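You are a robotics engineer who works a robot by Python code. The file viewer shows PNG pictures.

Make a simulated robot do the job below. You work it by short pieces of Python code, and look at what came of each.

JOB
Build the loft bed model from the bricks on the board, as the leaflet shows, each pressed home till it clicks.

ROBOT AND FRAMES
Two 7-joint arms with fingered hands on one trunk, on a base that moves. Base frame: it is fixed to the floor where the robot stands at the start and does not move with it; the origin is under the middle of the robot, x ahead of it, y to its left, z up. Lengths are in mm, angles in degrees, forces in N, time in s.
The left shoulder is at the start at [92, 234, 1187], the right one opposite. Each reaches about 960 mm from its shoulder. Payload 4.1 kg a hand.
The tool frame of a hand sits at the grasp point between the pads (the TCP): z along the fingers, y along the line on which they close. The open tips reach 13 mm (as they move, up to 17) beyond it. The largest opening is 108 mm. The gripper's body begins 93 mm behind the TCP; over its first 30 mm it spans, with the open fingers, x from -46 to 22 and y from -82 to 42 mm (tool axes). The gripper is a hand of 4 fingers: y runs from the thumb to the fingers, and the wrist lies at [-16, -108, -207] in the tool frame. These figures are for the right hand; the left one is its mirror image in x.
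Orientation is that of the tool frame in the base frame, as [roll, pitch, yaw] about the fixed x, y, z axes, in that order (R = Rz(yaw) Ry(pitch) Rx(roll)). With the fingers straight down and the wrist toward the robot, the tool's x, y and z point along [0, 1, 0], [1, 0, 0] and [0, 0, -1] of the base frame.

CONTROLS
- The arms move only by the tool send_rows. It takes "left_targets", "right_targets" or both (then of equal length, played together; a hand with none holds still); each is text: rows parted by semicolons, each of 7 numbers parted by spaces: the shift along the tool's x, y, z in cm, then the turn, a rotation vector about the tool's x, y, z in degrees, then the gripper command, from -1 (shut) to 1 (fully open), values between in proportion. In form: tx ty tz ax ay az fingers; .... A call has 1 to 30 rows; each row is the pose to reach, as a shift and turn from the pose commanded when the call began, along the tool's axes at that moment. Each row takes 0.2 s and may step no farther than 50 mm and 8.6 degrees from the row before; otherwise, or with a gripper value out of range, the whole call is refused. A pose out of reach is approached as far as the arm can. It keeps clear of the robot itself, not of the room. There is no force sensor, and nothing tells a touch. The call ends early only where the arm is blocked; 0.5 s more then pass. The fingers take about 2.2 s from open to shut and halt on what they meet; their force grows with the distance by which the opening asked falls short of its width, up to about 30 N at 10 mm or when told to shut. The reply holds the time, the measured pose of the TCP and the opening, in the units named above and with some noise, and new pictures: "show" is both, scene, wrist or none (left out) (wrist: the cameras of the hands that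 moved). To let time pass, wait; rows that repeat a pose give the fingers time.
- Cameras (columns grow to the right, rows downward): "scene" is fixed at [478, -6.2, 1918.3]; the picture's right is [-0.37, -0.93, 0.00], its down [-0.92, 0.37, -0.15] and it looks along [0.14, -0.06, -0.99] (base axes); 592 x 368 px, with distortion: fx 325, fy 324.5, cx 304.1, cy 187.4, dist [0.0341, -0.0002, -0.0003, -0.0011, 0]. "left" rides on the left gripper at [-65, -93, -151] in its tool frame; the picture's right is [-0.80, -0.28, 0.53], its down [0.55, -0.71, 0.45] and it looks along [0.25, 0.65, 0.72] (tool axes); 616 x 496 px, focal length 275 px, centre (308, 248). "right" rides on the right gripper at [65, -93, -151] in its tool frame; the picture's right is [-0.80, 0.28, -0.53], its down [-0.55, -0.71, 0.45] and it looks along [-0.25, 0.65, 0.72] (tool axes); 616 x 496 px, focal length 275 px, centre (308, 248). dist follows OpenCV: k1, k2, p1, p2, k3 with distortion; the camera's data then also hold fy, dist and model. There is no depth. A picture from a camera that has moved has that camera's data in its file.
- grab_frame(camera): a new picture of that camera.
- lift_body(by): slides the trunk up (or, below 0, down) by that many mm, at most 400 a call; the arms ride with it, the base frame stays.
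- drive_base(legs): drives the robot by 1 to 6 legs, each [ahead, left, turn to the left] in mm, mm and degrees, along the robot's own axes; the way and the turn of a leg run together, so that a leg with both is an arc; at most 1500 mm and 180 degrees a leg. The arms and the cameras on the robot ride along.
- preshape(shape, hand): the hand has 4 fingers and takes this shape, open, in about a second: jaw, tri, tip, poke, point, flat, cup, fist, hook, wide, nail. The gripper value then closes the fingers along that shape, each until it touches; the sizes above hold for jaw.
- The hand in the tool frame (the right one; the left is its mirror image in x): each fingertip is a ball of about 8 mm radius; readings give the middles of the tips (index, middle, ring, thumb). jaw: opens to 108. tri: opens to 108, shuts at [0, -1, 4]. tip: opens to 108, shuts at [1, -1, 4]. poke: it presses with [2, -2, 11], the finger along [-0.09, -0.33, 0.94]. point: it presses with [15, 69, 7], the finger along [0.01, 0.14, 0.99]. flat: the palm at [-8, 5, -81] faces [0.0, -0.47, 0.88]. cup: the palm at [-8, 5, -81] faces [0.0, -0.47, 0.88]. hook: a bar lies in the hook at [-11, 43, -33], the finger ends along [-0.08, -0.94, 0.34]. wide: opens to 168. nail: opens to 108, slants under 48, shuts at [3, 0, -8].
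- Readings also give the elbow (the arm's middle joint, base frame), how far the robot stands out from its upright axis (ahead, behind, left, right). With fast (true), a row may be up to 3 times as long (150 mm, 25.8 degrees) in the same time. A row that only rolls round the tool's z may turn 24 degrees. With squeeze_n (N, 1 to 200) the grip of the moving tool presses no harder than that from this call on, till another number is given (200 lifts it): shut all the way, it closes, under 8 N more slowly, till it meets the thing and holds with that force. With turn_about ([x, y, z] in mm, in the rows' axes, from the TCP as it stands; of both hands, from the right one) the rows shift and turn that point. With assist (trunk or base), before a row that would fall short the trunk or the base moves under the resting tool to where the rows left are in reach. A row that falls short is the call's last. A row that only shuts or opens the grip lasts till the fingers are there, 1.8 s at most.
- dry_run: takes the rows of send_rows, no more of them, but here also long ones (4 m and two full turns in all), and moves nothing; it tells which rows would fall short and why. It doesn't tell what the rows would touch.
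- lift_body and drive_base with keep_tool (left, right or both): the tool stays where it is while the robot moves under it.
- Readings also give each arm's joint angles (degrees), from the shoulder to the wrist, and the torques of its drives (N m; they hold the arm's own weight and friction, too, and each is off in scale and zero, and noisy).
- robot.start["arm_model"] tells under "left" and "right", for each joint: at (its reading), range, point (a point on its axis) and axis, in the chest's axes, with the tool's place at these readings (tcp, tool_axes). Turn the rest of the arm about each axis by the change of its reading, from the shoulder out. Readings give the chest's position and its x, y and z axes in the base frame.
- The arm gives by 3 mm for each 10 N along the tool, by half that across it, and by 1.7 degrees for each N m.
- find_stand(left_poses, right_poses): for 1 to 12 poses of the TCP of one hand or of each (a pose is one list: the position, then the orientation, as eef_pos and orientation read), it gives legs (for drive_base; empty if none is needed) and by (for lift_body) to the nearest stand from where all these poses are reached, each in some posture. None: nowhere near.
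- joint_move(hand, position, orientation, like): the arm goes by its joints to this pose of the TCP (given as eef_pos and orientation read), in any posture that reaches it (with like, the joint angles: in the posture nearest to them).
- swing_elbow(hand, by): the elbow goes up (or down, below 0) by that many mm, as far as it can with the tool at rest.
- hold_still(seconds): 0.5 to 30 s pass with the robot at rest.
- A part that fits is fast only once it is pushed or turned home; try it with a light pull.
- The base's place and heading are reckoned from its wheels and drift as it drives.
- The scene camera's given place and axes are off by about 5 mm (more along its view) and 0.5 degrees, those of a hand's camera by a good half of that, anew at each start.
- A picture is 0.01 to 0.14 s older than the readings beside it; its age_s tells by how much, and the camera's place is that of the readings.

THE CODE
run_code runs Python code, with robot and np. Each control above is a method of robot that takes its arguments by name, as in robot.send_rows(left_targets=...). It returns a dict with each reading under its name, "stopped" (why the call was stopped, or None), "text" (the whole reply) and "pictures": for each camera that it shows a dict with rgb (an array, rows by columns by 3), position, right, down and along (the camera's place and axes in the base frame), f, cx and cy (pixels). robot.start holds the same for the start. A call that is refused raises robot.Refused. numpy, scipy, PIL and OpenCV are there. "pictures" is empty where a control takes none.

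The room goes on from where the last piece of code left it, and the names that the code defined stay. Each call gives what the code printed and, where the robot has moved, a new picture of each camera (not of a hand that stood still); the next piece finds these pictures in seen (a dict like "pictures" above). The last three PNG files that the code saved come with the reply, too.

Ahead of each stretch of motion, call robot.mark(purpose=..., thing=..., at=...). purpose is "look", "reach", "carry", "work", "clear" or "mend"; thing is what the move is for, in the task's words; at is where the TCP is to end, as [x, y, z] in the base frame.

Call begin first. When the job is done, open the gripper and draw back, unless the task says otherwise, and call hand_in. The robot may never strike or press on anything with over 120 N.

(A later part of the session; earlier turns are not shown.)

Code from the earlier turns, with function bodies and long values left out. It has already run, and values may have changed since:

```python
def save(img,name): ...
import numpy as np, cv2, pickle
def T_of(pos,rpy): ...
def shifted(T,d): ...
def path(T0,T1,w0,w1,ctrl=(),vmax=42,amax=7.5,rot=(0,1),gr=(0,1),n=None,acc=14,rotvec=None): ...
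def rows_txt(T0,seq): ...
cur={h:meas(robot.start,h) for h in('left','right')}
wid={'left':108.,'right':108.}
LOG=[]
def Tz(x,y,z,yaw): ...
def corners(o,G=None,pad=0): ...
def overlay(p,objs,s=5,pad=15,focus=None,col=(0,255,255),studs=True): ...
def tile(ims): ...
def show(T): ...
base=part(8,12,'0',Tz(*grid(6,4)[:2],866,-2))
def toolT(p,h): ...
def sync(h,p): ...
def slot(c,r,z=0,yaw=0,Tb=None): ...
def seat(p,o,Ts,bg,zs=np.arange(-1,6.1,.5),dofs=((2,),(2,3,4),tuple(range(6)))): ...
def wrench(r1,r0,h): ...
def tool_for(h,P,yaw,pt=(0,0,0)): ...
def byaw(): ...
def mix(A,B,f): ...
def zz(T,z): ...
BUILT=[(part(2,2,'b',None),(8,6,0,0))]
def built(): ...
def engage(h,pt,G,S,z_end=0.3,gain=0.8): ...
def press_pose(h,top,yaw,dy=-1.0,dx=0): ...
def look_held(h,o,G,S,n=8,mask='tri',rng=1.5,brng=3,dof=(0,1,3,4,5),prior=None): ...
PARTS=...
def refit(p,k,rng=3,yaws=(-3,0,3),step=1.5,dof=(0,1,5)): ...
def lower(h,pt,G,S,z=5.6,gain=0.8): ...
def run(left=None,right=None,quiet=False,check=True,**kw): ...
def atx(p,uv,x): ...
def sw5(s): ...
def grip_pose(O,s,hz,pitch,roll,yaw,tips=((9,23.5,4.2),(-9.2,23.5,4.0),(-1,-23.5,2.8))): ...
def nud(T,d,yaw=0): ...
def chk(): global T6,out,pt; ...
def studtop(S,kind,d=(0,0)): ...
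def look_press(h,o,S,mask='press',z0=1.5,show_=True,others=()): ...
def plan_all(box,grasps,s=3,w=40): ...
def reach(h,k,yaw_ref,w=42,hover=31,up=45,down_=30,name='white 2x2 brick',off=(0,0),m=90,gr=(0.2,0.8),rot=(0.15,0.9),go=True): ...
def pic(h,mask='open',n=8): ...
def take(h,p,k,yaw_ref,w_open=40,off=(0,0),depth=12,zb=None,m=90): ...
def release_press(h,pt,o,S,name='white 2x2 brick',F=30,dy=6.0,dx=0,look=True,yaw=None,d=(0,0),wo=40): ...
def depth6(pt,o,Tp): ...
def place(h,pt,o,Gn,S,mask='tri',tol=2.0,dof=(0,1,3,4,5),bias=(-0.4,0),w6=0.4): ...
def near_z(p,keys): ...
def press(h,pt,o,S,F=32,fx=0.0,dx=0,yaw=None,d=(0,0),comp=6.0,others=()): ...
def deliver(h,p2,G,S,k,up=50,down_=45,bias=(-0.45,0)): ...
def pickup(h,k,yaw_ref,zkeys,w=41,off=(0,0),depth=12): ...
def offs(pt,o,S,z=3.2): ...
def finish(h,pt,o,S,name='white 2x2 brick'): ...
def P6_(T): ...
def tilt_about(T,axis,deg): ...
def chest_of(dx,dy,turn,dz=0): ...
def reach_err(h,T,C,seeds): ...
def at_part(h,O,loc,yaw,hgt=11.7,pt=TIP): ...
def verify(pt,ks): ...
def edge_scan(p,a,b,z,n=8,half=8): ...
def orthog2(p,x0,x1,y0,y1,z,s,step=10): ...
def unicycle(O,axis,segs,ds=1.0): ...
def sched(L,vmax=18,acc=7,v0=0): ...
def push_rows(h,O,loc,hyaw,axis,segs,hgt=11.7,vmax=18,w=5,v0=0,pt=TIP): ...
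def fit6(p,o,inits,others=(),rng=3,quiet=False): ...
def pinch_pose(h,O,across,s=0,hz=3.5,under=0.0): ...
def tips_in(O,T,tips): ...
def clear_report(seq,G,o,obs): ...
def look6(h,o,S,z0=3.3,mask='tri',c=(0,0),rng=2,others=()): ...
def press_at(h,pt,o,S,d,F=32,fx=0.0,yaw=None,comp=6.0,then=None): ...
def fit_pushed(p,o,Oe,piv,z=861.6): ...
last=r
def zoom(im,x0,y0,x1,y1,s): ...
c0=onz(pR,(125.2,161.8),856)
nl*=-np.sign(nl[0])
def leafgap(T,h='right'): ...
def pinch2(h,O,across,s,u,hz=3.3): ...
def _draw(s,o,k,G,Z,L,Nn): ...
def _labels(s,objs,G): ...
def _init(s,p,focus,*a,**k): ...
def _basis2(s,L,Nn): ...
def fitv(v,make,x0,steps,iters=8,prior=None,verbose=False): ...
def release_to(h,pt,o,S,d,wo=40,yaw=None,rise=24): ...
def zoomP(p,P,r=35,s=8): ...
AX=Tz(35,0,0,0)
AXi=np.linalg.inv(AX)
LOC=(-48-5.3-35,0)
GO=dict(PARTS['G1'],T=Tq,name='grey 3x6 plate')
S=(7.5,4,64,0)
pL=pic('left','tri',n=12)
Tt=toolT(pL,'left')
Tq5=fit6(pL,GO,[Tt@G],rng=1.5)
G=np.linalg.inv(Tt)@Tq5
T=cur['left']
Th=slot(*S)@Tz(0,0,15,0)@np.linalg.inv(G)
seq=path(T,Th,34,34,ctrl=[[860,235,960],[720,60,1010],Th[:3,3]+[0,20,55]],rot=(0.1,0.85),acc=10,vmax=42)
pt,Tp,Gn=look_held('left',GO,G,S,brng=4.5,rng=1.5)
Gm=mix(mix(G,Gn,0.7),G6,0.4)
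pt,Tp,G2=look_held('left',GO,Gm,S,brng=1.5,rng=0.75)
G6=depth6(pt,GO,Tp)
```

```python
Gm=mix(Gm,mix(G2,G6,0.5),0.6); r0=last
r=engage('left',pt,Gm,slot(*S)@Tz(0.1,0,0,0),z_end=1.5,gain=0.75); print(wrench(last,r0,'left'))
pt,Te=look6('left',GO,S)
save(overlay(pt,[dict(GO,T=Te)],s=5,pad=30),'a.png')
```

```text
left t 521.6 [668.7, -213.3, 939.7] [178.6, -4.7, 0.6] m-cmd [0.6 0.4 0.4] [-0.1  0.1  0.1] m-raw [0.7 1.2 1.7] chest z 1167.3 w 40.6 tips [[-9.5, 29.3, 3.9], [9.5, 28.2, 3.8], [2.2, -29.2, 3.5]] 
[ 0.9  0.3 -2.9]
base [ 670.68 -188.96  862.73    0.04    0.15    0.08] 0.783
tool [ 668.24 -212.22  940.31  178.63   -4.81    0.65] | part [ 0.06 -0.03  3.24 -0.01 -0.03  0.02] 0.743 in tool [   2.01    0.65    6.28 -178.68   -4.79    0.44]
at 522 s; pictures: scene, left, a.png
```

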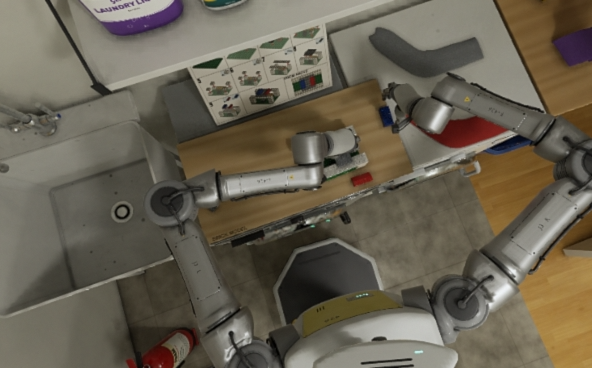

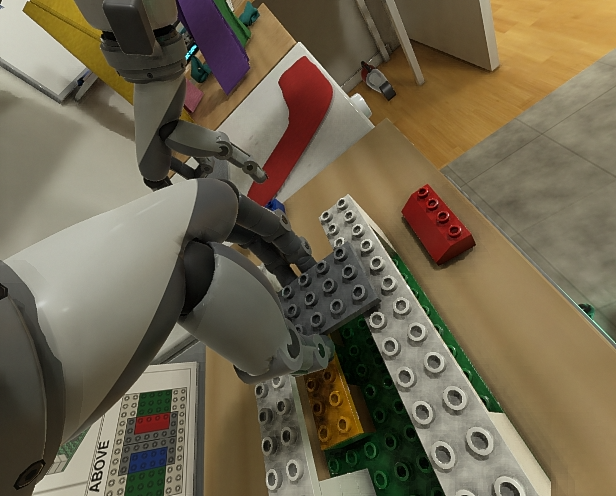

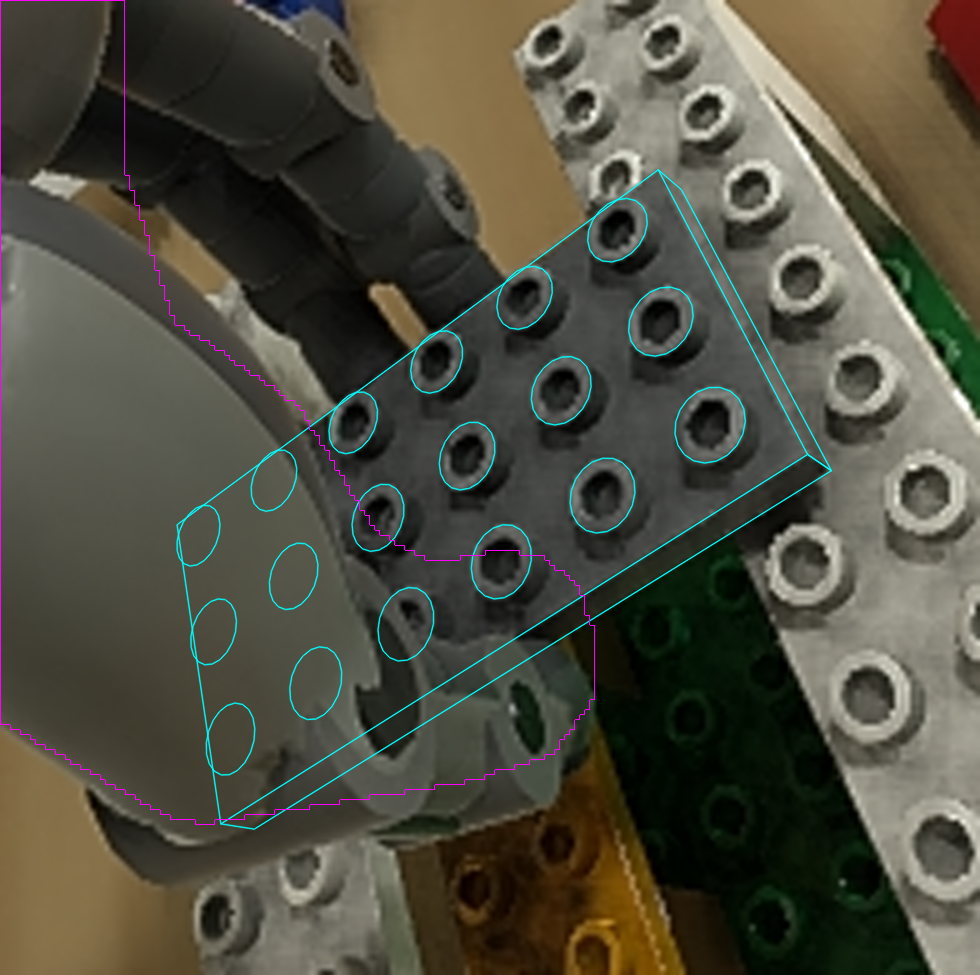

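```python
def release_to(h,pt,o,S,d,wo=40,yaw=None,rise=24):
    Ta=toolT(pt,h); cur[h]=shifted(Ta,[0,0,-1.0]); yaw=byaw() if yaw is None else yaw
    Tn=press_pose(h,studtop(S,o['kind'],d)+[0,0,9+1],yaw,dy=11.); T=cur[h]
    robot.mark(purpose='work',thing=o.get('name','plate'),at=list(Tn[:3,3]-[0,0,10]))
    zt=max(Tn[2,3]+5,T[2,3]+rise)
    up_=[(zz(T,T[2,3]+z),wo) for z in (0,4,12)]+[(zz(mix(T,Tn,.08),zt-4),wo)]
    Tu=up_[-1][0]; n=max(int(np.ceil((wo-5)/9.5)),4)
    seq=path(Tu,Tn,wo,5,ctrl=[zz(mix(Tu,Tn,.3),zt+5)[:3,3],zz(Tn,zt+3)[:3,3]],acc=8,vmax=22,n=n)
    seq=[(U,wo+(5-wo)*min((i+1)/n,1)) for i,(U,w) in enumerate(seq)]
    return run(**{h:up_+seq+[(Tn,5)]})
YL=byaw()-90
r=release_to('left',pt,GO,S,(32,0),wo=56,yaw=YL)
pt,Te=look6('left',GO,S,mask='press'); print(pt['tips'].tolist())
save(overlay(pt,[dict(GO,T=Te)],s=4,pad=30),'a.png')
```

```text
left t 525.1 [703.9, -202.1, 962.0] [-179.7, 0.0, 0.2] m-cmd [ 1.2 -0.2 -1. ] [0.3 0.  0.1] m-raw [1.4 2.1 0.4] chest z 1169.2 w 7.4 tips [[-8.9, 10.5, 4.5], [9.9, 9.7, 2.6], [-1.2, -8.1, 2.5]] 
base [ 670.3  -189.55  862.2     0.12    0.17    0.14] 0.784
tool [ 703.08 -201.26  962.44 -179.85   -0.18    0.2 ] | part [-0.06  0.02  3.33 -0.05  0.06 -0.05] 0.774 in tool [-32.91  12.22  27.97 179.81  -0.24   0.11]
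[[-8.9, 10.5, 4.5], [9.9, 9.7, 2.6], [27.0, -6.6, -61.0], [-1.2, -8.1, 2.5]]
at 525 s; pictures: scene, left, a.png
```

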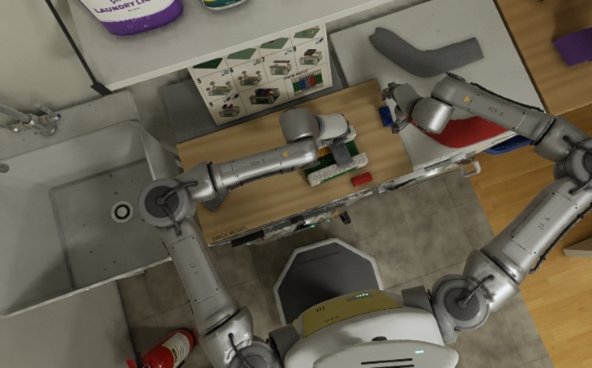

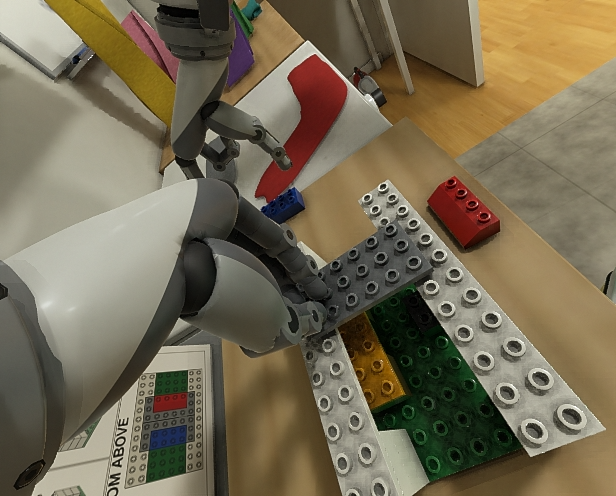

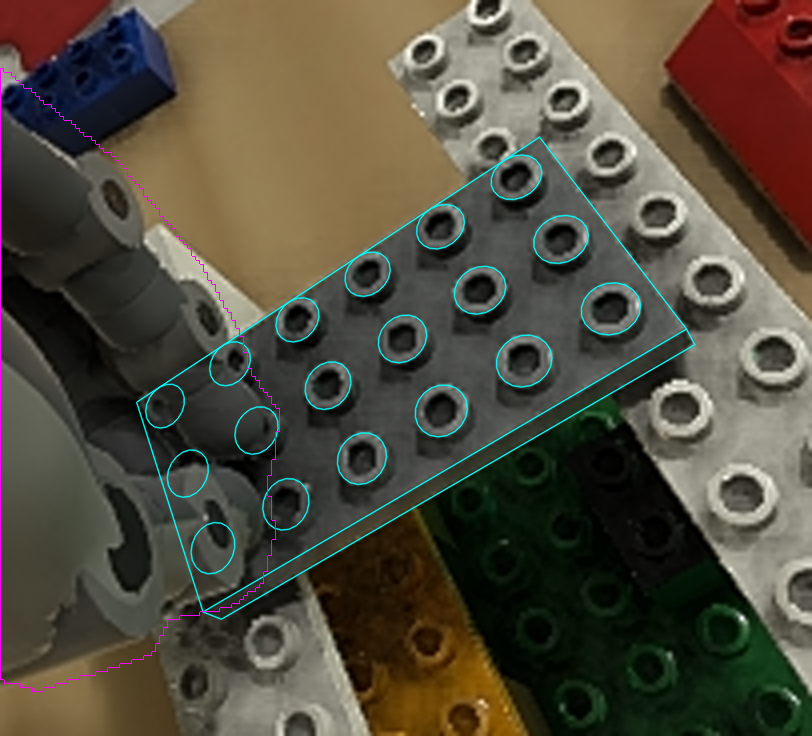

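```python
print(last['clock'], len(LOG), S, show(cur['left']), wid, len(BUILT), list(PARTS))
pt,Te=look6('left',GO,S,mask='press')
```

```text
525.1 234 (7.5, 4, 64, 0) [ 702.7  -201.92  963.    180.      0.      0.08] {'left': 5, 'right': np.float64(76.0)} 18 ['Blue', 'G2', 'Red']
base [ 670.31 -189.54  862.27    0.09    0.14    0.16] 0.804
tool [ 703.14 -201.32  962.34 -179.82   -0.15    0.2 ] | part [-0.02  0.02  3.31  0.03  0.01 -0.02] 0.774 in tool [-32.9   12.18  27.9  179.85  -0.16   0.06]
at 525 s; pictures: none, as the robot has not moved
```

```python
pt['tips'][:2,1]=10.5
r=press_at('left',pt,GO,S,(32,0),yaw=YL,then=(-32,0))
pt,Te=look6('left',GO,S,z0=1.6,mask='press'); print(pt['tips'].tolist())
save(overlay(pt,[dict(GO,T=Te)],s=4,pad=30),'a.png')
```

```text
left t 527.8 [701.9, -199.0, 957.6] [179.7, 0.2, 0.2] m-cmd [-0.5 -2.2 -1.9] [-0.3  0.2  0.1] m-raw [ 0.1  0.7 -1.1] chest z 1168.9 w 3.9 tips [[-9.9, 10.8, 5.7], [9.1, 10.7, 3.4], [-1.0, -10.8, 3.2]] 
left t 529.2 [638.0, -203.7, 963.8] [179.8, 0.1, 0.2] m-cmd [-0.4 -1.6  1.8] [-0.2  0.1  0.1] m-raw [0.2 1.3 2.1] chest z 1166.1 w 4.7 tips [[-9.1, 9.8, 4.1], [9.1, 10.7, 3.4], [-1.0, -10.8, 3.2]] 
base [ 668.74 -188.82  862.48   -0.01    0.1     0.1 ] 0.811
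tool [ 637.03 -203.04  962.96  179.81    0.09    0.18] | part [-0.03  0.12  1.57  0.02  1.71  0.09] 0.636 in tool [  31.74    9.66   30.37 -179.8    -1.62   -0.02]
[[-9.1, 9.8, 4.1], [9.1, 10.7, 3.4], [27.8, -7.0, -60.7], [-1.0, -10.8, 3.2]]
at 529 s; pictures: scene, left, a.png
```

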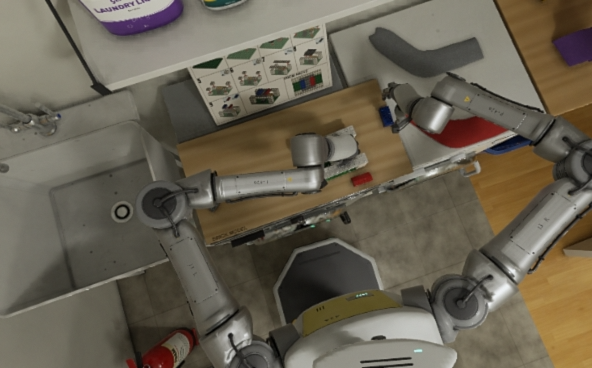

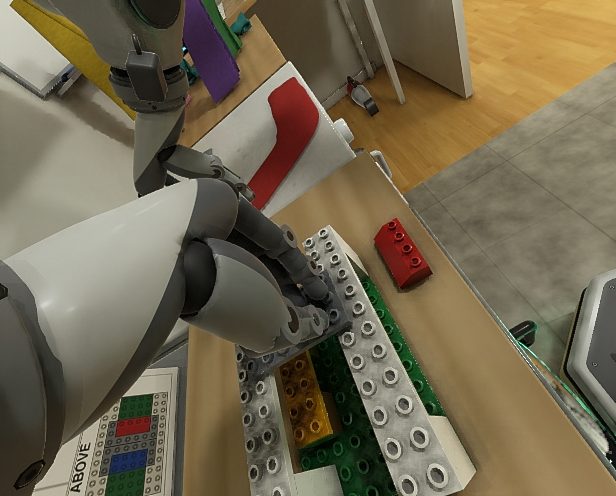

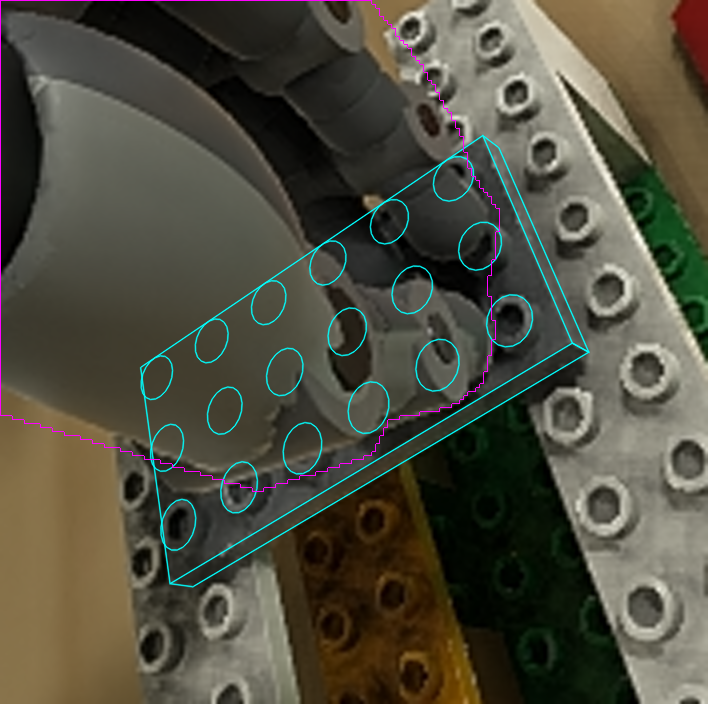

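```python
r=press_at('left',pt,GO,S,(-32,0),yaw=YL)
pt,Te=look6('left',GO,S,z0=0.3,mask='press')
o3=seat(pt,GO,slot(*S),[base]+built())
save(tile([zoomP(pt,slot(*S)@[-40,24,0,1]),zoomP(pt,slot(*S)@[40,24,0,1])]),'a.png')
```

```text
left t 532.0 [637.7, -196.8, 959.3] [-180.0, 0.2, 0.0] m-cmd [ 0.9 -0.1 -0.2] [ 0.   0.2 -0.1] m-raw [0.2 1.8 1. ] chest z 1166.0 w 3.9 tips [[-9.4, 10.8, 4.7], [9.8, 9.9, 4.4], [-1.0, -10.8, 3.2]] 
base [ 669.59 -188.92  862.14   -0.04    0.14    0.09] 0.824
tool [ 636.67 -196.44  959.19 -179.9     0.1    -0.02] | part [-0.4   0.64  0.87  0.33  0.43 -0.13] 0.665 in tool [  32.61   15.88   27.24 -179.77   -0.33    0.02]
  seat (2,) [ 0.    0.    0.01  0.    0.   -0.  ] 0.666 [0.11]
  seat (2, 3, 4) [ 0.    0.    0.08 -0.15 -0.06  0.  ] 0.667 [0.17 0.3  0.15]
  seat (0, 1, 2, 3, 4, 5) [-0.03  0.17  0.23  0.04 -0.09  0.05] 0.667 [0.14 0.12 0.25 0.36 0.19 0.13]
at 532 s; pictures: scene, left, a.png
```

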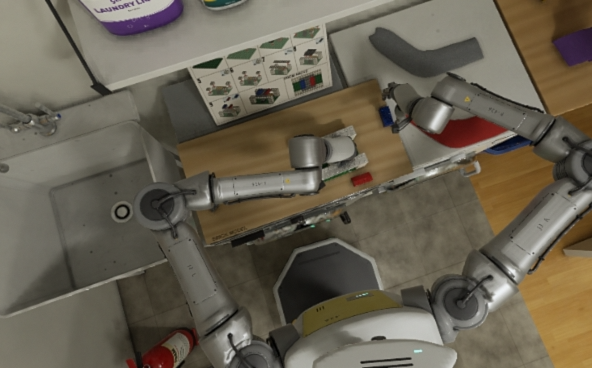

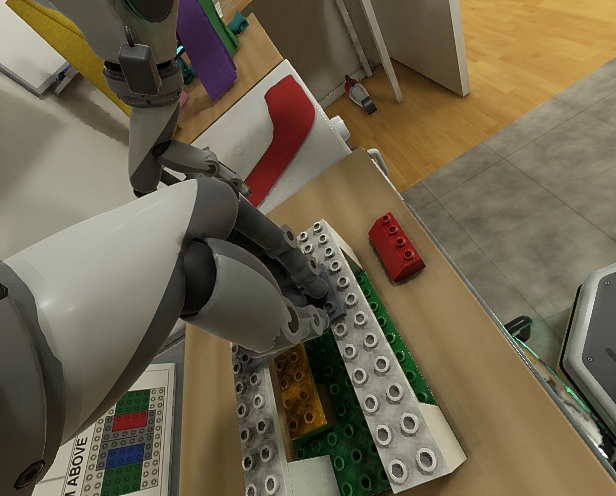

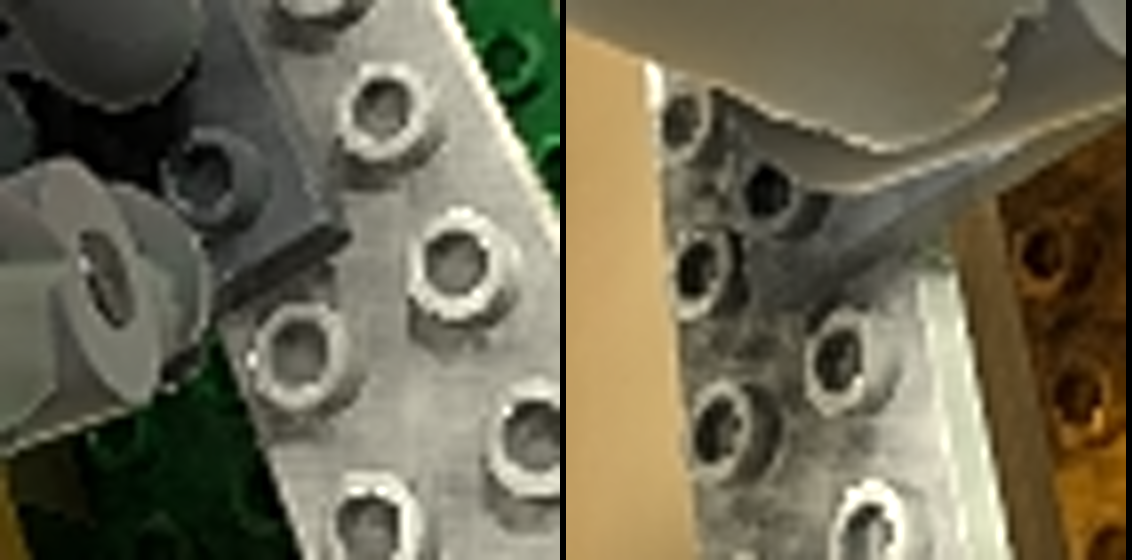

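```python
GO['name']='grey 3x6 plate'; BUILT.append((GO,S)); sync('left',pt)
O=zz(PARTS['G2']['T'],861.5); MID=(9.2,10.5,4.4); HY=-20
def mid_at(O,loc,hgt=11.0): return tool_for('left',(O@[loc[0],loc[1],0,1])[:3]+[0,0,hgt],HY,MID)
T0=mid_at(O,(38,-24-7.2-6)); T=cur['left']; print(show(T0))
seq=path(T,T0,5,5,ctrl=[T[:3,3]+[0,0,25],T[:3,3]+[10,120,45],T0[:3,3]+[-3,-30,110],T0[:3,3]+[0,0,50]],rot=(0.05,0.8),acc=10,vmax=42)
print(len(seq),[U[:3,3].round().tolist() for U,w in seq])
Ic=Tz(-60,0,0,0); rot_=[O@Ic@Tz(0,0,0,a)@np.linalg.inv(Ic) for a in np.linspace(0,42,8)]; print(show(rot_[-1]))
chk_=[(mid_at(U,(38,-31)),5) for U in rot_]+[(at_part('left',rot_[-1],(-58,0),-7),5)]
print(robot.dry_run(left_targets=rows_txt(T,seq+chk_))['text'][:300])
```

```text
[ 670.76  147.28  876.9  -180.      0.     70.  ]
17 [[637.0, -195.0, 964.0], [638.0, -183.0, 972.0], [640.0, -159.0, 979.0], [643.0, -126.0, 983.0], [646.0, -97.0, 985.0], [648.0, -73.0, 985.0], [650.0, -51.0, 984.0], [653.0, -30.0, 983.0], [655.0, -8.0, 980.0], [657.0, 14.0, 976.0], [660.0, 39.0, 971.0], [663.0, 72.0, 961.0], [667.0, 109.0, 942.0], [669.0, 134.0, 919.0], [671.0, 145.0, 897.0], [671.0, 147.0, 882.0], [671.0, 147.0, 877.0]]
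[720.4  238.9  861.5    0.     0.   -15.56]
every row is in reach
left fingertips at the last pose, as now bent (base frame): [[662.0, 245.0, 872.0], [669.0, 263.0, 873.0], [660.0, 285.0, 937.0], [645.0, 261.0, 874.0]]
at 532 s; pictures: scene
```

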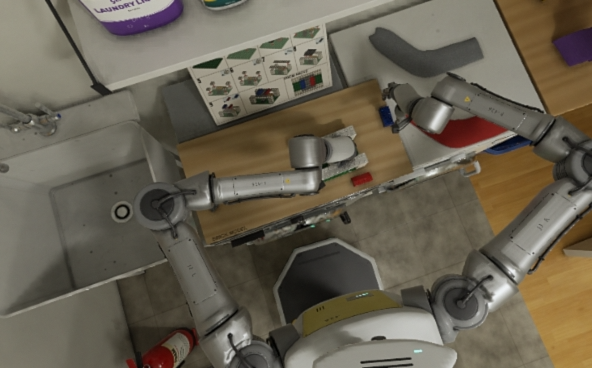

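```python
robot.mark(purpose='reach',thing='grey 3x6 plate',at=list(T0[:3,3]))
r=run(left=seq)
pL=pic('left','press',n=10); PARTS['G2']['T']=O; refit(pL,'G2',rng=3,yaws=(0,)); print(tips_in(PARTS['G2']['T'],toolT(pL,'left'),pL['tips']))
save(overlay(pL,[PARTS['G2']],s=4,pad=35),'a.png')
```

```text
left t 536.9 [673.5, 146.9, 877.1] [-179.7, -0.1, 70.0] m-cmd [ 2.7 -0.4  0.2] [0.2 0.2 0. ] m-raw [2.1 1.7 0.9] chest z 1165.3 w 3.8 tips [[-8.8, 10.5, 4.7], [9.8, 9.9, 4.4], [-1.0, -10.8, 3.2]] 
G2  loose [695.28 204.52 861.5    0.     0.   -57.68] 0.76 [0.02 0.03 0.05]
[[49.7, -50.7, 10.3], [37.8, -36.4, 10.6], [28.1, -57.6, 11.9]]
at 537 s; pictures: scene, left, a.png
```

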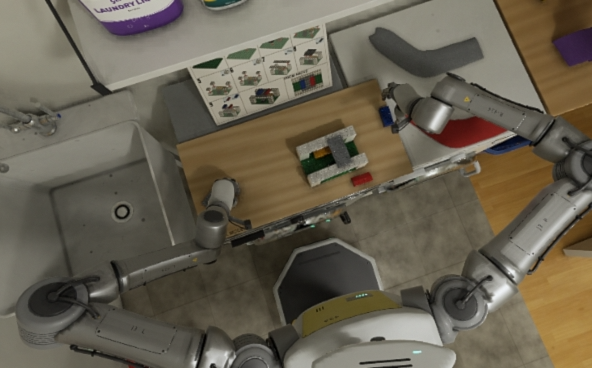

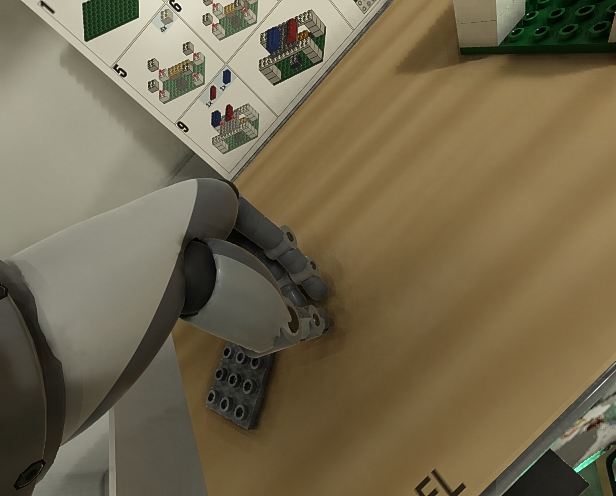

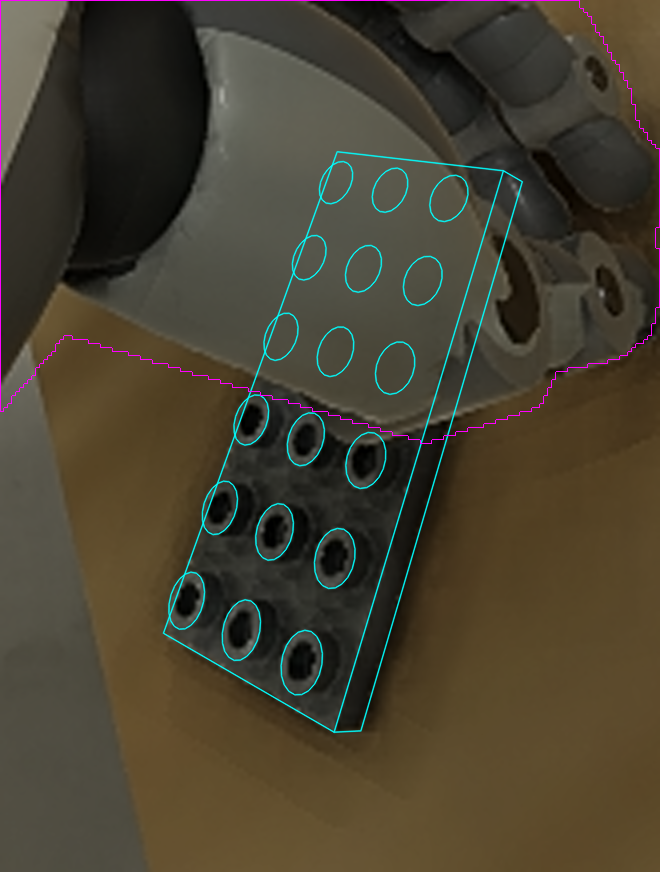

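```python
sync('left',pL); O=PARTS['G2']['T']
ang_=sched(42,vmax=7,acc=3)
rows=[(mid_at(O,(38,-32.5)),5)]+[(mid_at(O@Ic@Tz(0,0,0,a)@np.linalg.inv(Ic),(38+a/42*2,-30)),5) for a in ang_]
Oe=O@Ic@Tz(0,0,0,42)@np.linalg.inv(Ic)
robot.mark(purpose='work',thing='grey 3x6 plate',at=list(rows[-1][0][:3,3]))
r=run(left=rows)
pL=pic('left','press',n=10); Tq=fit_pushed(pL,PARTS['G2'],Oe,(40,-24),z=861.5)
save(overlay(pL,[dict(PARTS['G2'],T=Tq)],s=4,pad=35),'a.png')
```

```text
left t 539.3 [738.8, 193.2, 876.1] [179.8, -0.1, 69.6] m-cmd [ 0.4 -1.1 -0.8] [ 0.  -0.2 -0.4] m-raw [ 1.1  1.1 -0.4] chest z 1165.4 w 3.8 tips [[-8.8, 10.5, 4.7], [9.8, 9.9, 4.4], [-1.0, -10.8, 3.2]] 
  pushed [716.06 239.3  861.5    0.     0.   -14.41] 0.72 tips [[42.5, -49.0, 9.7], [43.8, -30.4, 10.0], [22.1, -39.0, 11.2]]
at 539 s; pictures: scene, left, a.png
```

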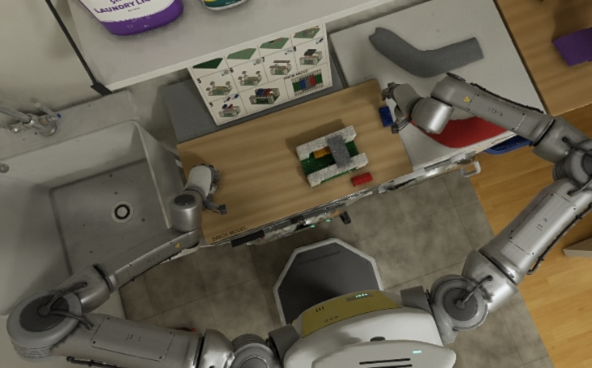

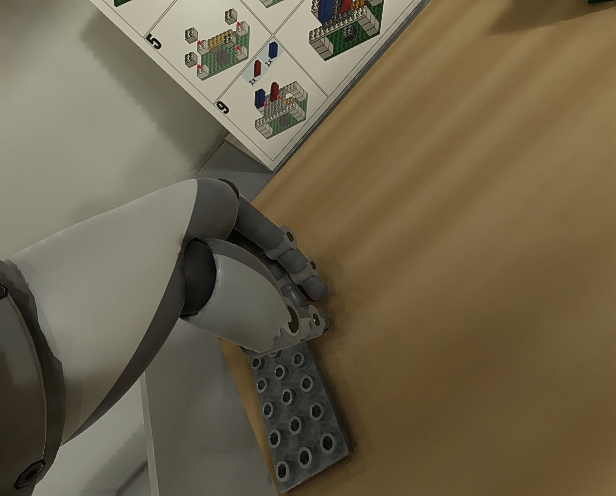

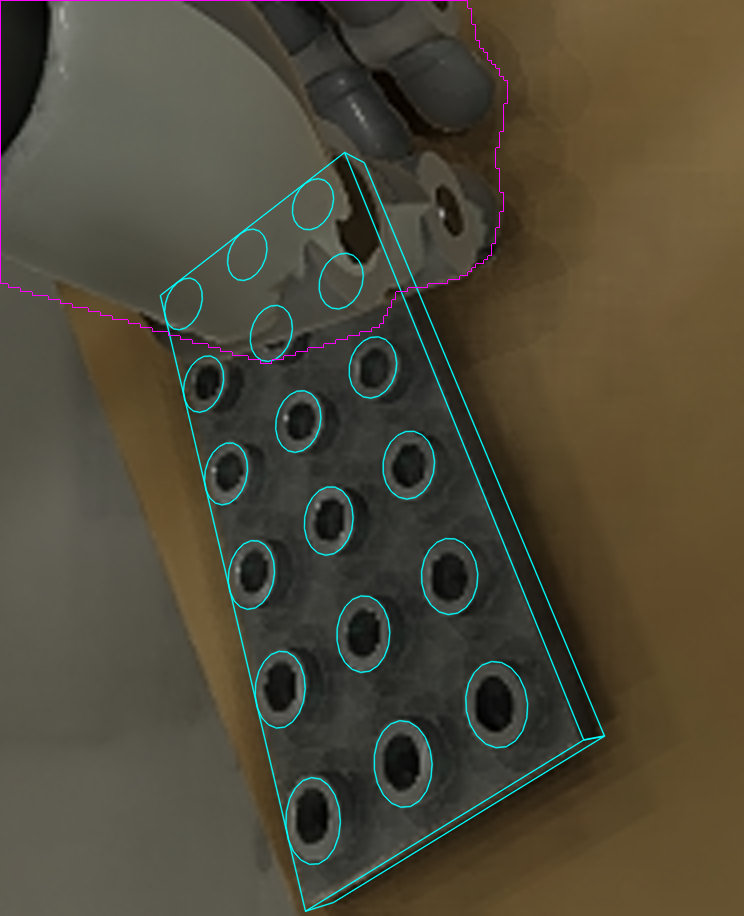

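```python
sync('left',pL); O=Tq; PARTS['G2']['T']=O; SKL=-7.0; T=cur['left']
T0=at_part('left',O,(-48-5.3-6,0),SKL,hgt=11.2)
hop=path(T,T0,5,5,ctrl=[T[:3,3]+[-3,-10,22],T[:3,3]+[-15,-5,40],T0[:3,3]+[-6,0,42],T0[:3,3]+[-5,1,22]],acc=9,vmax=26)
for U,w in hop: print(tips_in(O,U,pL['tips'])[1:],end=' ')
rows,Oe=push_rows('left',O@AX,LOC,SKL,0,[(4,0),(80,11.5),(40,0)],vmax=17,v0=1,hgt=11.2); Oe=Oe@AXi; print('\n',show(Oe),len(hop),len(rows))
robot.mark(purpose='reach',thing='grey 3x6 plate',at=list(T0[:3,3]))
r=run(left=hop)
pL=pic('left','press',n=8); refit(pL,'G2',rng=1.5,yaws=(0,)); print(tips_in(PARTS['G2']['T'],toolT(pL,'left'),pL['tips']))
O=PARTS['G2']['T']; sync('left',pL)
rows,Oe=push_rows('left',O@AX,LOC,SKL,0,[(4,0),(80,11.5),(40,0)],vmax=17,v0=1,hgt=11.2); Oe=Oe@AXi
robot.mark(purpose='work',thing='grey 3x6 plate',at=list(rows[-1][0][:3,3]))
r=run(left=[(at_part('left',O,(-48-5.3-1.5,0),SKL,hgt=11.2),5)]+rows)
pL=pic('left','press',n=10); Tq=fit_pushed(pL,PARTS['G2'],Oe,(-48,0),z=861.3); print(show(Oe))
save(overlay(pL,[dict(PARTS['G2'],T=Tq)],s=4,pad=35),'a.png')
```

```text
[[43.5, -32.1, 13.9], [21.8, -40.7, 15.1]] [[38.9, -34.7, 25.3], [17.2, -43.2, 26.4]] [[21.9, -30.5, 36.7], [0.2, -39.0, 37.8]] [[-0.2, -21.6, 42.1], [-22.0, -30.0, 43.2]] [[-22.4, -11.4, 43.0], [-44.2, -19.7, 44.2]] [[-44.0, -0.6, 39.2], [-65.9, -8.9, 40.4]] [[-59.0, 7.9, 27.7], [-80.8, -0.3, 28.9]] [[-59.9, 9.8, 15.4], [-81.7, 1.5, 16.6]] [[-59.0, 9.8, 11.2], [-80.9, 1.6, 12.4]] 
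 [837.78 217.31 861.5    0.     0.    -2.91] 9 10
left t 541.4 [648.2, 256.8, 877.4] [180.0, 0.1, 68.6] m-cmd [-0.4 -1.2  0.3] [-0.1  0.   0. ] m-raw [ 0.5  0.3 -0.3] chest z 1164.9 w 3.8 tips [[-8.8, 10.5, 4.7], [9.8, 9.9, 4.4], [-1.0, -10.8, 3.2]] 
G2  loose [714.48 240.92 861.5    0.     0.   -14.99] 0.73 [0.07 0.05 0.09]
[[-59.8, -11.3, 12.0], [-58.3, 7.2, 12.3], [-80.1, -1.2, 13.5]]
left t 544.1 [773.2, 224.6, 875.6] [-179.9, 0.0, 79.6] m-cmd [ 1.   1.7 -1.5] [0.  0.1 0.1] m-raw [ 0.4  2.2 -0.8] chest z 1166.9 w 3.8 tips [[-8.8, 10.5, 4.7], [9.8, 9.9, 4.4], [-0.8, -11.2, 4.5]] 
  pushed [835.07 206.48 861.3    0.     0.   -16.26] 0.73 tips [[-54.2, -8.7, 9.5], [-56.6, 9.8, 9.8], [-76.6, -2.9, 9.8]]
[835.97 217.71 861.5    0.     0.    -3.49]
at 544 s; pictures: scene, left, a.png
```

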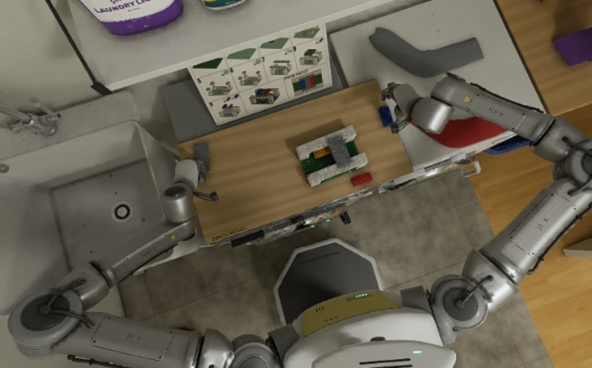

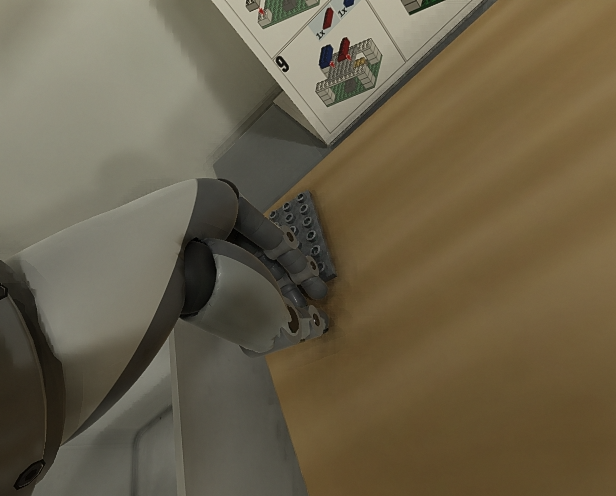

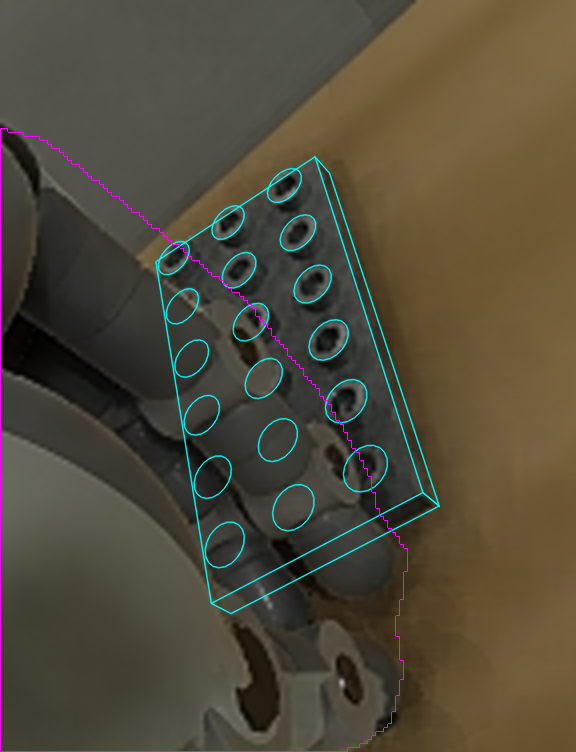

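```python
sync('left',pL); O=Tq; PARTS['G2']['T']=O; SKL=6.5; LOC2=(-48-6.8-35,0.5)
rows,Oe=push_rows('left',O@AX,LOC2,SKL,0,[(56,11.5),(4,0)],vmax=12,v0=0,hgt=11.0); Oe=Oe@AXi; print(show(Oe))
robot.mark(purpose='work',thing='grey 3x6 plate',at=list(rows[-1][0][:3,3]))
r=run(left=rows)
pL=pic('left','press',n=10); Tq=fit_pushed(pL,PARTS['G2'],Oe,(-48,0),z=861.3)
print(edge_scan(pL,(900,90),(903,150),861.5,n=4).round(1), edge_scan(pL,(906,225),(907,250),861.5,n=2).round(1))
save(overlay(pL,[dict(PARTS['G2'],T=Tq)],s=4,pad=45),'a.png')
```

```text
[892.74 189.06 861.3    0.     0.    -4.76]
left t 545.9 [828.0, 194.8, 877.6] [179.9, 0.2, 92.0] m-cmd [0.6 1.  0.9] [-0.2 -0.1  0.3] m-raw [-0.4  2.3 -0. ] chest z 1164.6 w 3.8 tips [[-8.8, 10.5, 4.7], [9.8, 9.9, 4.4], [-0.8, -11.2, 4.5]] 
  pushed [890.33 196.   861.3    0.     0.     0.58] 0.66 tips [[-52.3, -10.2, 11.5], [-53.3, 8.3, 11.7], [-74.2, -2.8, 11.6]]
[[900.   90. ]
 [901.  110. ]
 [901.8 130. ]
 [902.5 150. ]] [[901.  225.2]
 [907.5 250. ]]
at 546 s; pictures: scene, left, a.png
```

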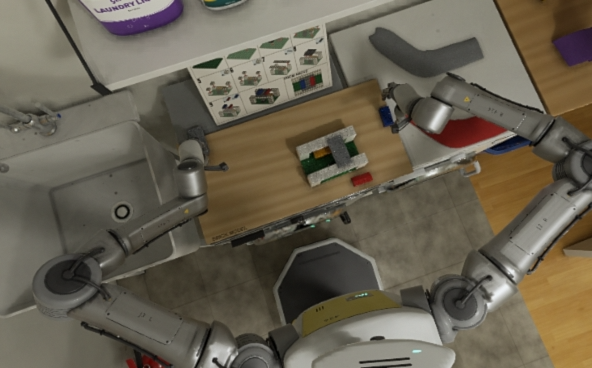

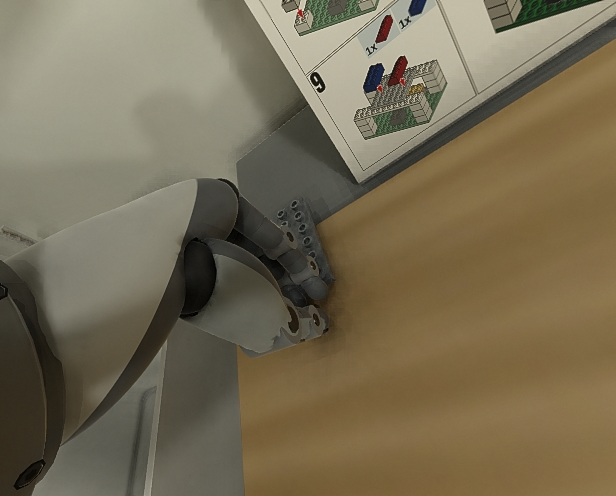

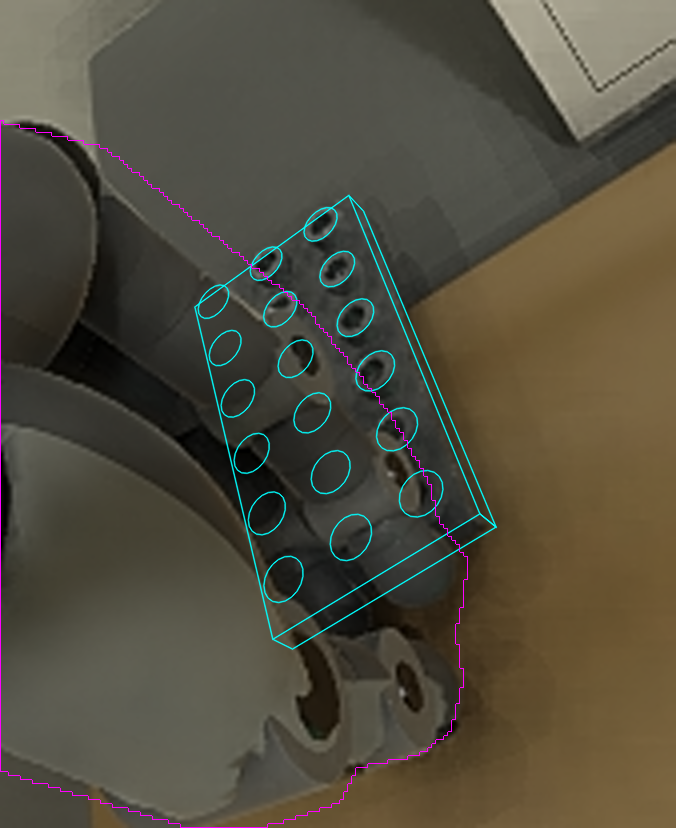

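```python
sync('left',pL); T=shifted(cur['left'],[0,0,-0.6]); dv=np.array([1,0.0,0])
rows=[(shifted(T,dv*x),5) for x in sched(31.5,vmax=8,acc=4)]; Te=rows[-1][0]
rows+=[(shifted(Te,d),5) for d in ([0,0,1],[-.5,0,3],[-1,0,6],[-2,0,10],[-2,0,17],[0,0,25])]
Tq=T_of([924.5,196.5,858],[0.5,10,0.6]); Tg=pinch2('left',Tq,-90,-1,5); Th=shifted(Tg,[0,0,27]); T=rows[-1][0]
sw=path(T,Th,5,56,ctrl=[T[:3,3]+[8,0,18],Th[:3,3]+[-10,0,24]],rot=(0.0,0.92),gr=(0.1,0.85),acc=12)
robot.mark(purpose='work',thing='grey 3x6 plate',at=list(Te[:3,3]))
r=run(left=rows)
pL=pic('left','press',n=10); Tq1=fit6(pL,GO,[Tq],rng=4.5)
if np.linalg.norm(Tq1[:3,3]-Tq[:3,3])<7:
    sync('left',pL); T=cur['left']; Tg=pinch2('left',Tq1,-90,-1,5); Th=shifted(Tg,[0,0,27])
    robot.mark(purpose='reach',thing='grey 3x6 plate',at=list(Tg[:3,3]))
    r=run(left=path(T,Th,5,56,ctrl=[T[:3,3]+[8,0,18],Th[:3,3]+[-10,0,24]],rot=(0.0,0.92),gr=(0.1,0.85),acc=12))
    pL=pic('left','open',n=12); Tq2=fit6(pL,GO,[Tq1],rng=3); Tt=toolT(pL,'left'); print('tool',show(Tt)); print(tips_in(Tq2,Tt,pL['tips']))
    print(edge_scan(pL,(901,100),(904,150),861.5,n=4).round(1))
    save(overlay(pL,[dict(GO,T=Tq2)],s=4,pad=55),'a.png')
else: save(overlay(pL,[dict(GO,T=Tq1)],s=4,pad=55),'a.png')
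```

```text
left t 548.7 [860.6, 193.7, 901.9] [179.9, 0.2, 92.0] m-cmd [1.7 0.  0.1] [ 0.  -0.1  0. ] m-raw [ 0.7  1.3 -0.1] chest z 1164.8 w 3.8 tips [[-8.8, 10.5, 4.7], [9.8, 9.9, 4.4], [-0.8, -11.2, 4.5]] 
  fit6 [923.4  196.29 858.01   1.24  10.42   1.52] 0.682 [0.12 0.06 0.1  0.18 0.07 0.08]
left t 552.8 [923.5, 196.5, 892.6] [-178.9, 5.4, 1.3] m-cmd [1.  0.4 0.5] [-0.1 -0.  -0.1] m-raw [ 1.4  1.2 -0.1] chest z 1164.3 w 53.7 tips [[-9.1, 34.9, 4.0], [9.1, 36.2, 3.8], [3.5, -35.9, 2.6]] 
  fit6 [925.21 196.12 855.99   0.12  10.03   1.47] 0.771 [0.04 0.04 0.06 0.07 0.07 0.04]
tool [ 923.46  196.85  892.28 -178.86    5.34    1.39]
[[-16.8, -34.0, 30.1], [1.4, -35.3, 31.7], [-4.3, 36.8, 33.8]]
[[902.5  99.9]
 [903.  116.6]
 [903.7 133.3]
 [904.5 150. ]]
at 553 s; pictures: scene, left, a.png
```

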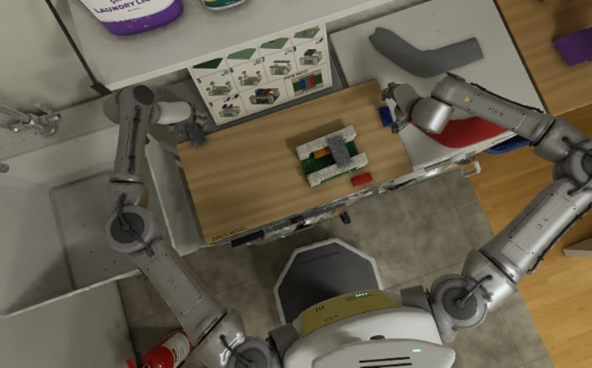

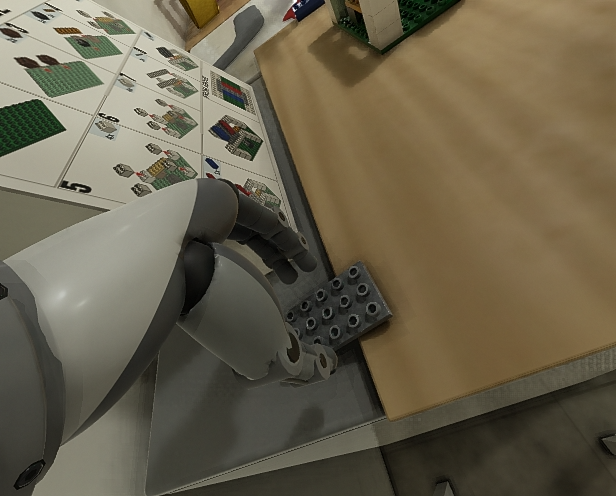

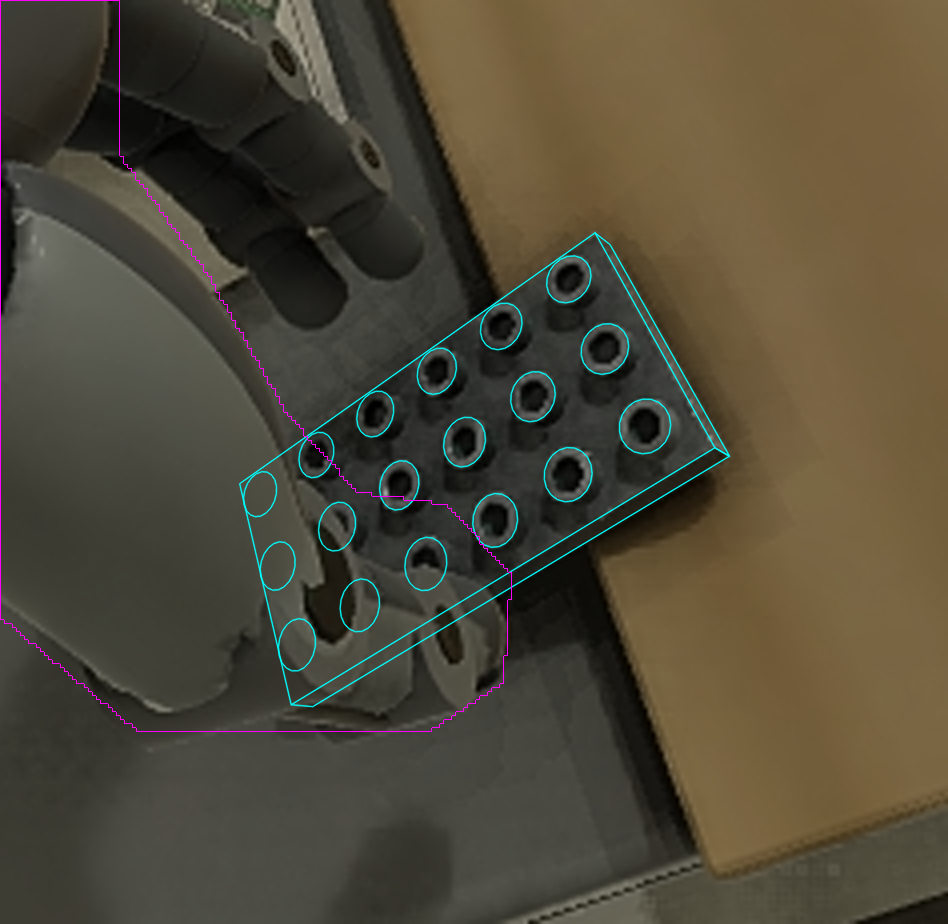

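```python
sync('left',pL); Tq2b=mix(Tq2,Tq1,0.3); Tg=pinch2('left',Tq2b,-90,0.5,5,hz=3.3); Tg=tilt_about(Tg,[1,0,0],-1.2); T=cur['left']; print(show(Tg))
robot.mark(purpose='reach',thing='grey 3x6 plate',at=list(Tg[:3,3]))
r0=last; r=run(left=path(T,Tg,56,56,ctrl=[zz(Tg,T[2,3]-8)[:3,3]],vmax=12,acc=6,rot=(0,.6)))
pL=pic('left',n=12); Tq3=fit6(pL,GO,[Tq2],rng=1.5); Tt=toolT(pL,'left'); print('tool',show(Tt)); print(tips_in(Tq3,Tt,pL['tips'])); print('G',show(np.linalg.inv(Tt)@Tq3),wrench(last,r0,'left'))
im=overlay(pL,[dict(GO,T=Tq3)],s=4,pad=35); save(im,'a.png')
```

```text
[925.17 196.13 863.42 179.25   5.17   1.34]
left t 554.3 [925.4, 195.0, 864.7] [179.7, 5.2, 1.2] m-cmd [ 0.2 -1.1  1.3] [ 0.5  0.  -0.2] m-raw [1.6 0.3 0.9] chest z 1164.3 w 53.7 tips [[-9.1, 34.9, 4.0], [9.1, 36.2, 3.8], [3.5, -35.9, 2.6]] 
  fit6 [925.4  195.58 856.18   0.3   10.21   1.34] 0.781 [0.03 0.04 0.06 0.06 0.06 0.04]
tool [924.58 195.07 864.34 179.74   5.23   1.24]
[[-11.1, -35.4, 3.4], [7.0, -36.7, 5.2], [1.5, 35.4, 5.3]]
G [   1.58   -0.52    8.05 -179.45   -4.98   -0.12] [-0.6  0.4 -0.6]
at 554 s; pictures: scene, left, a.png
```

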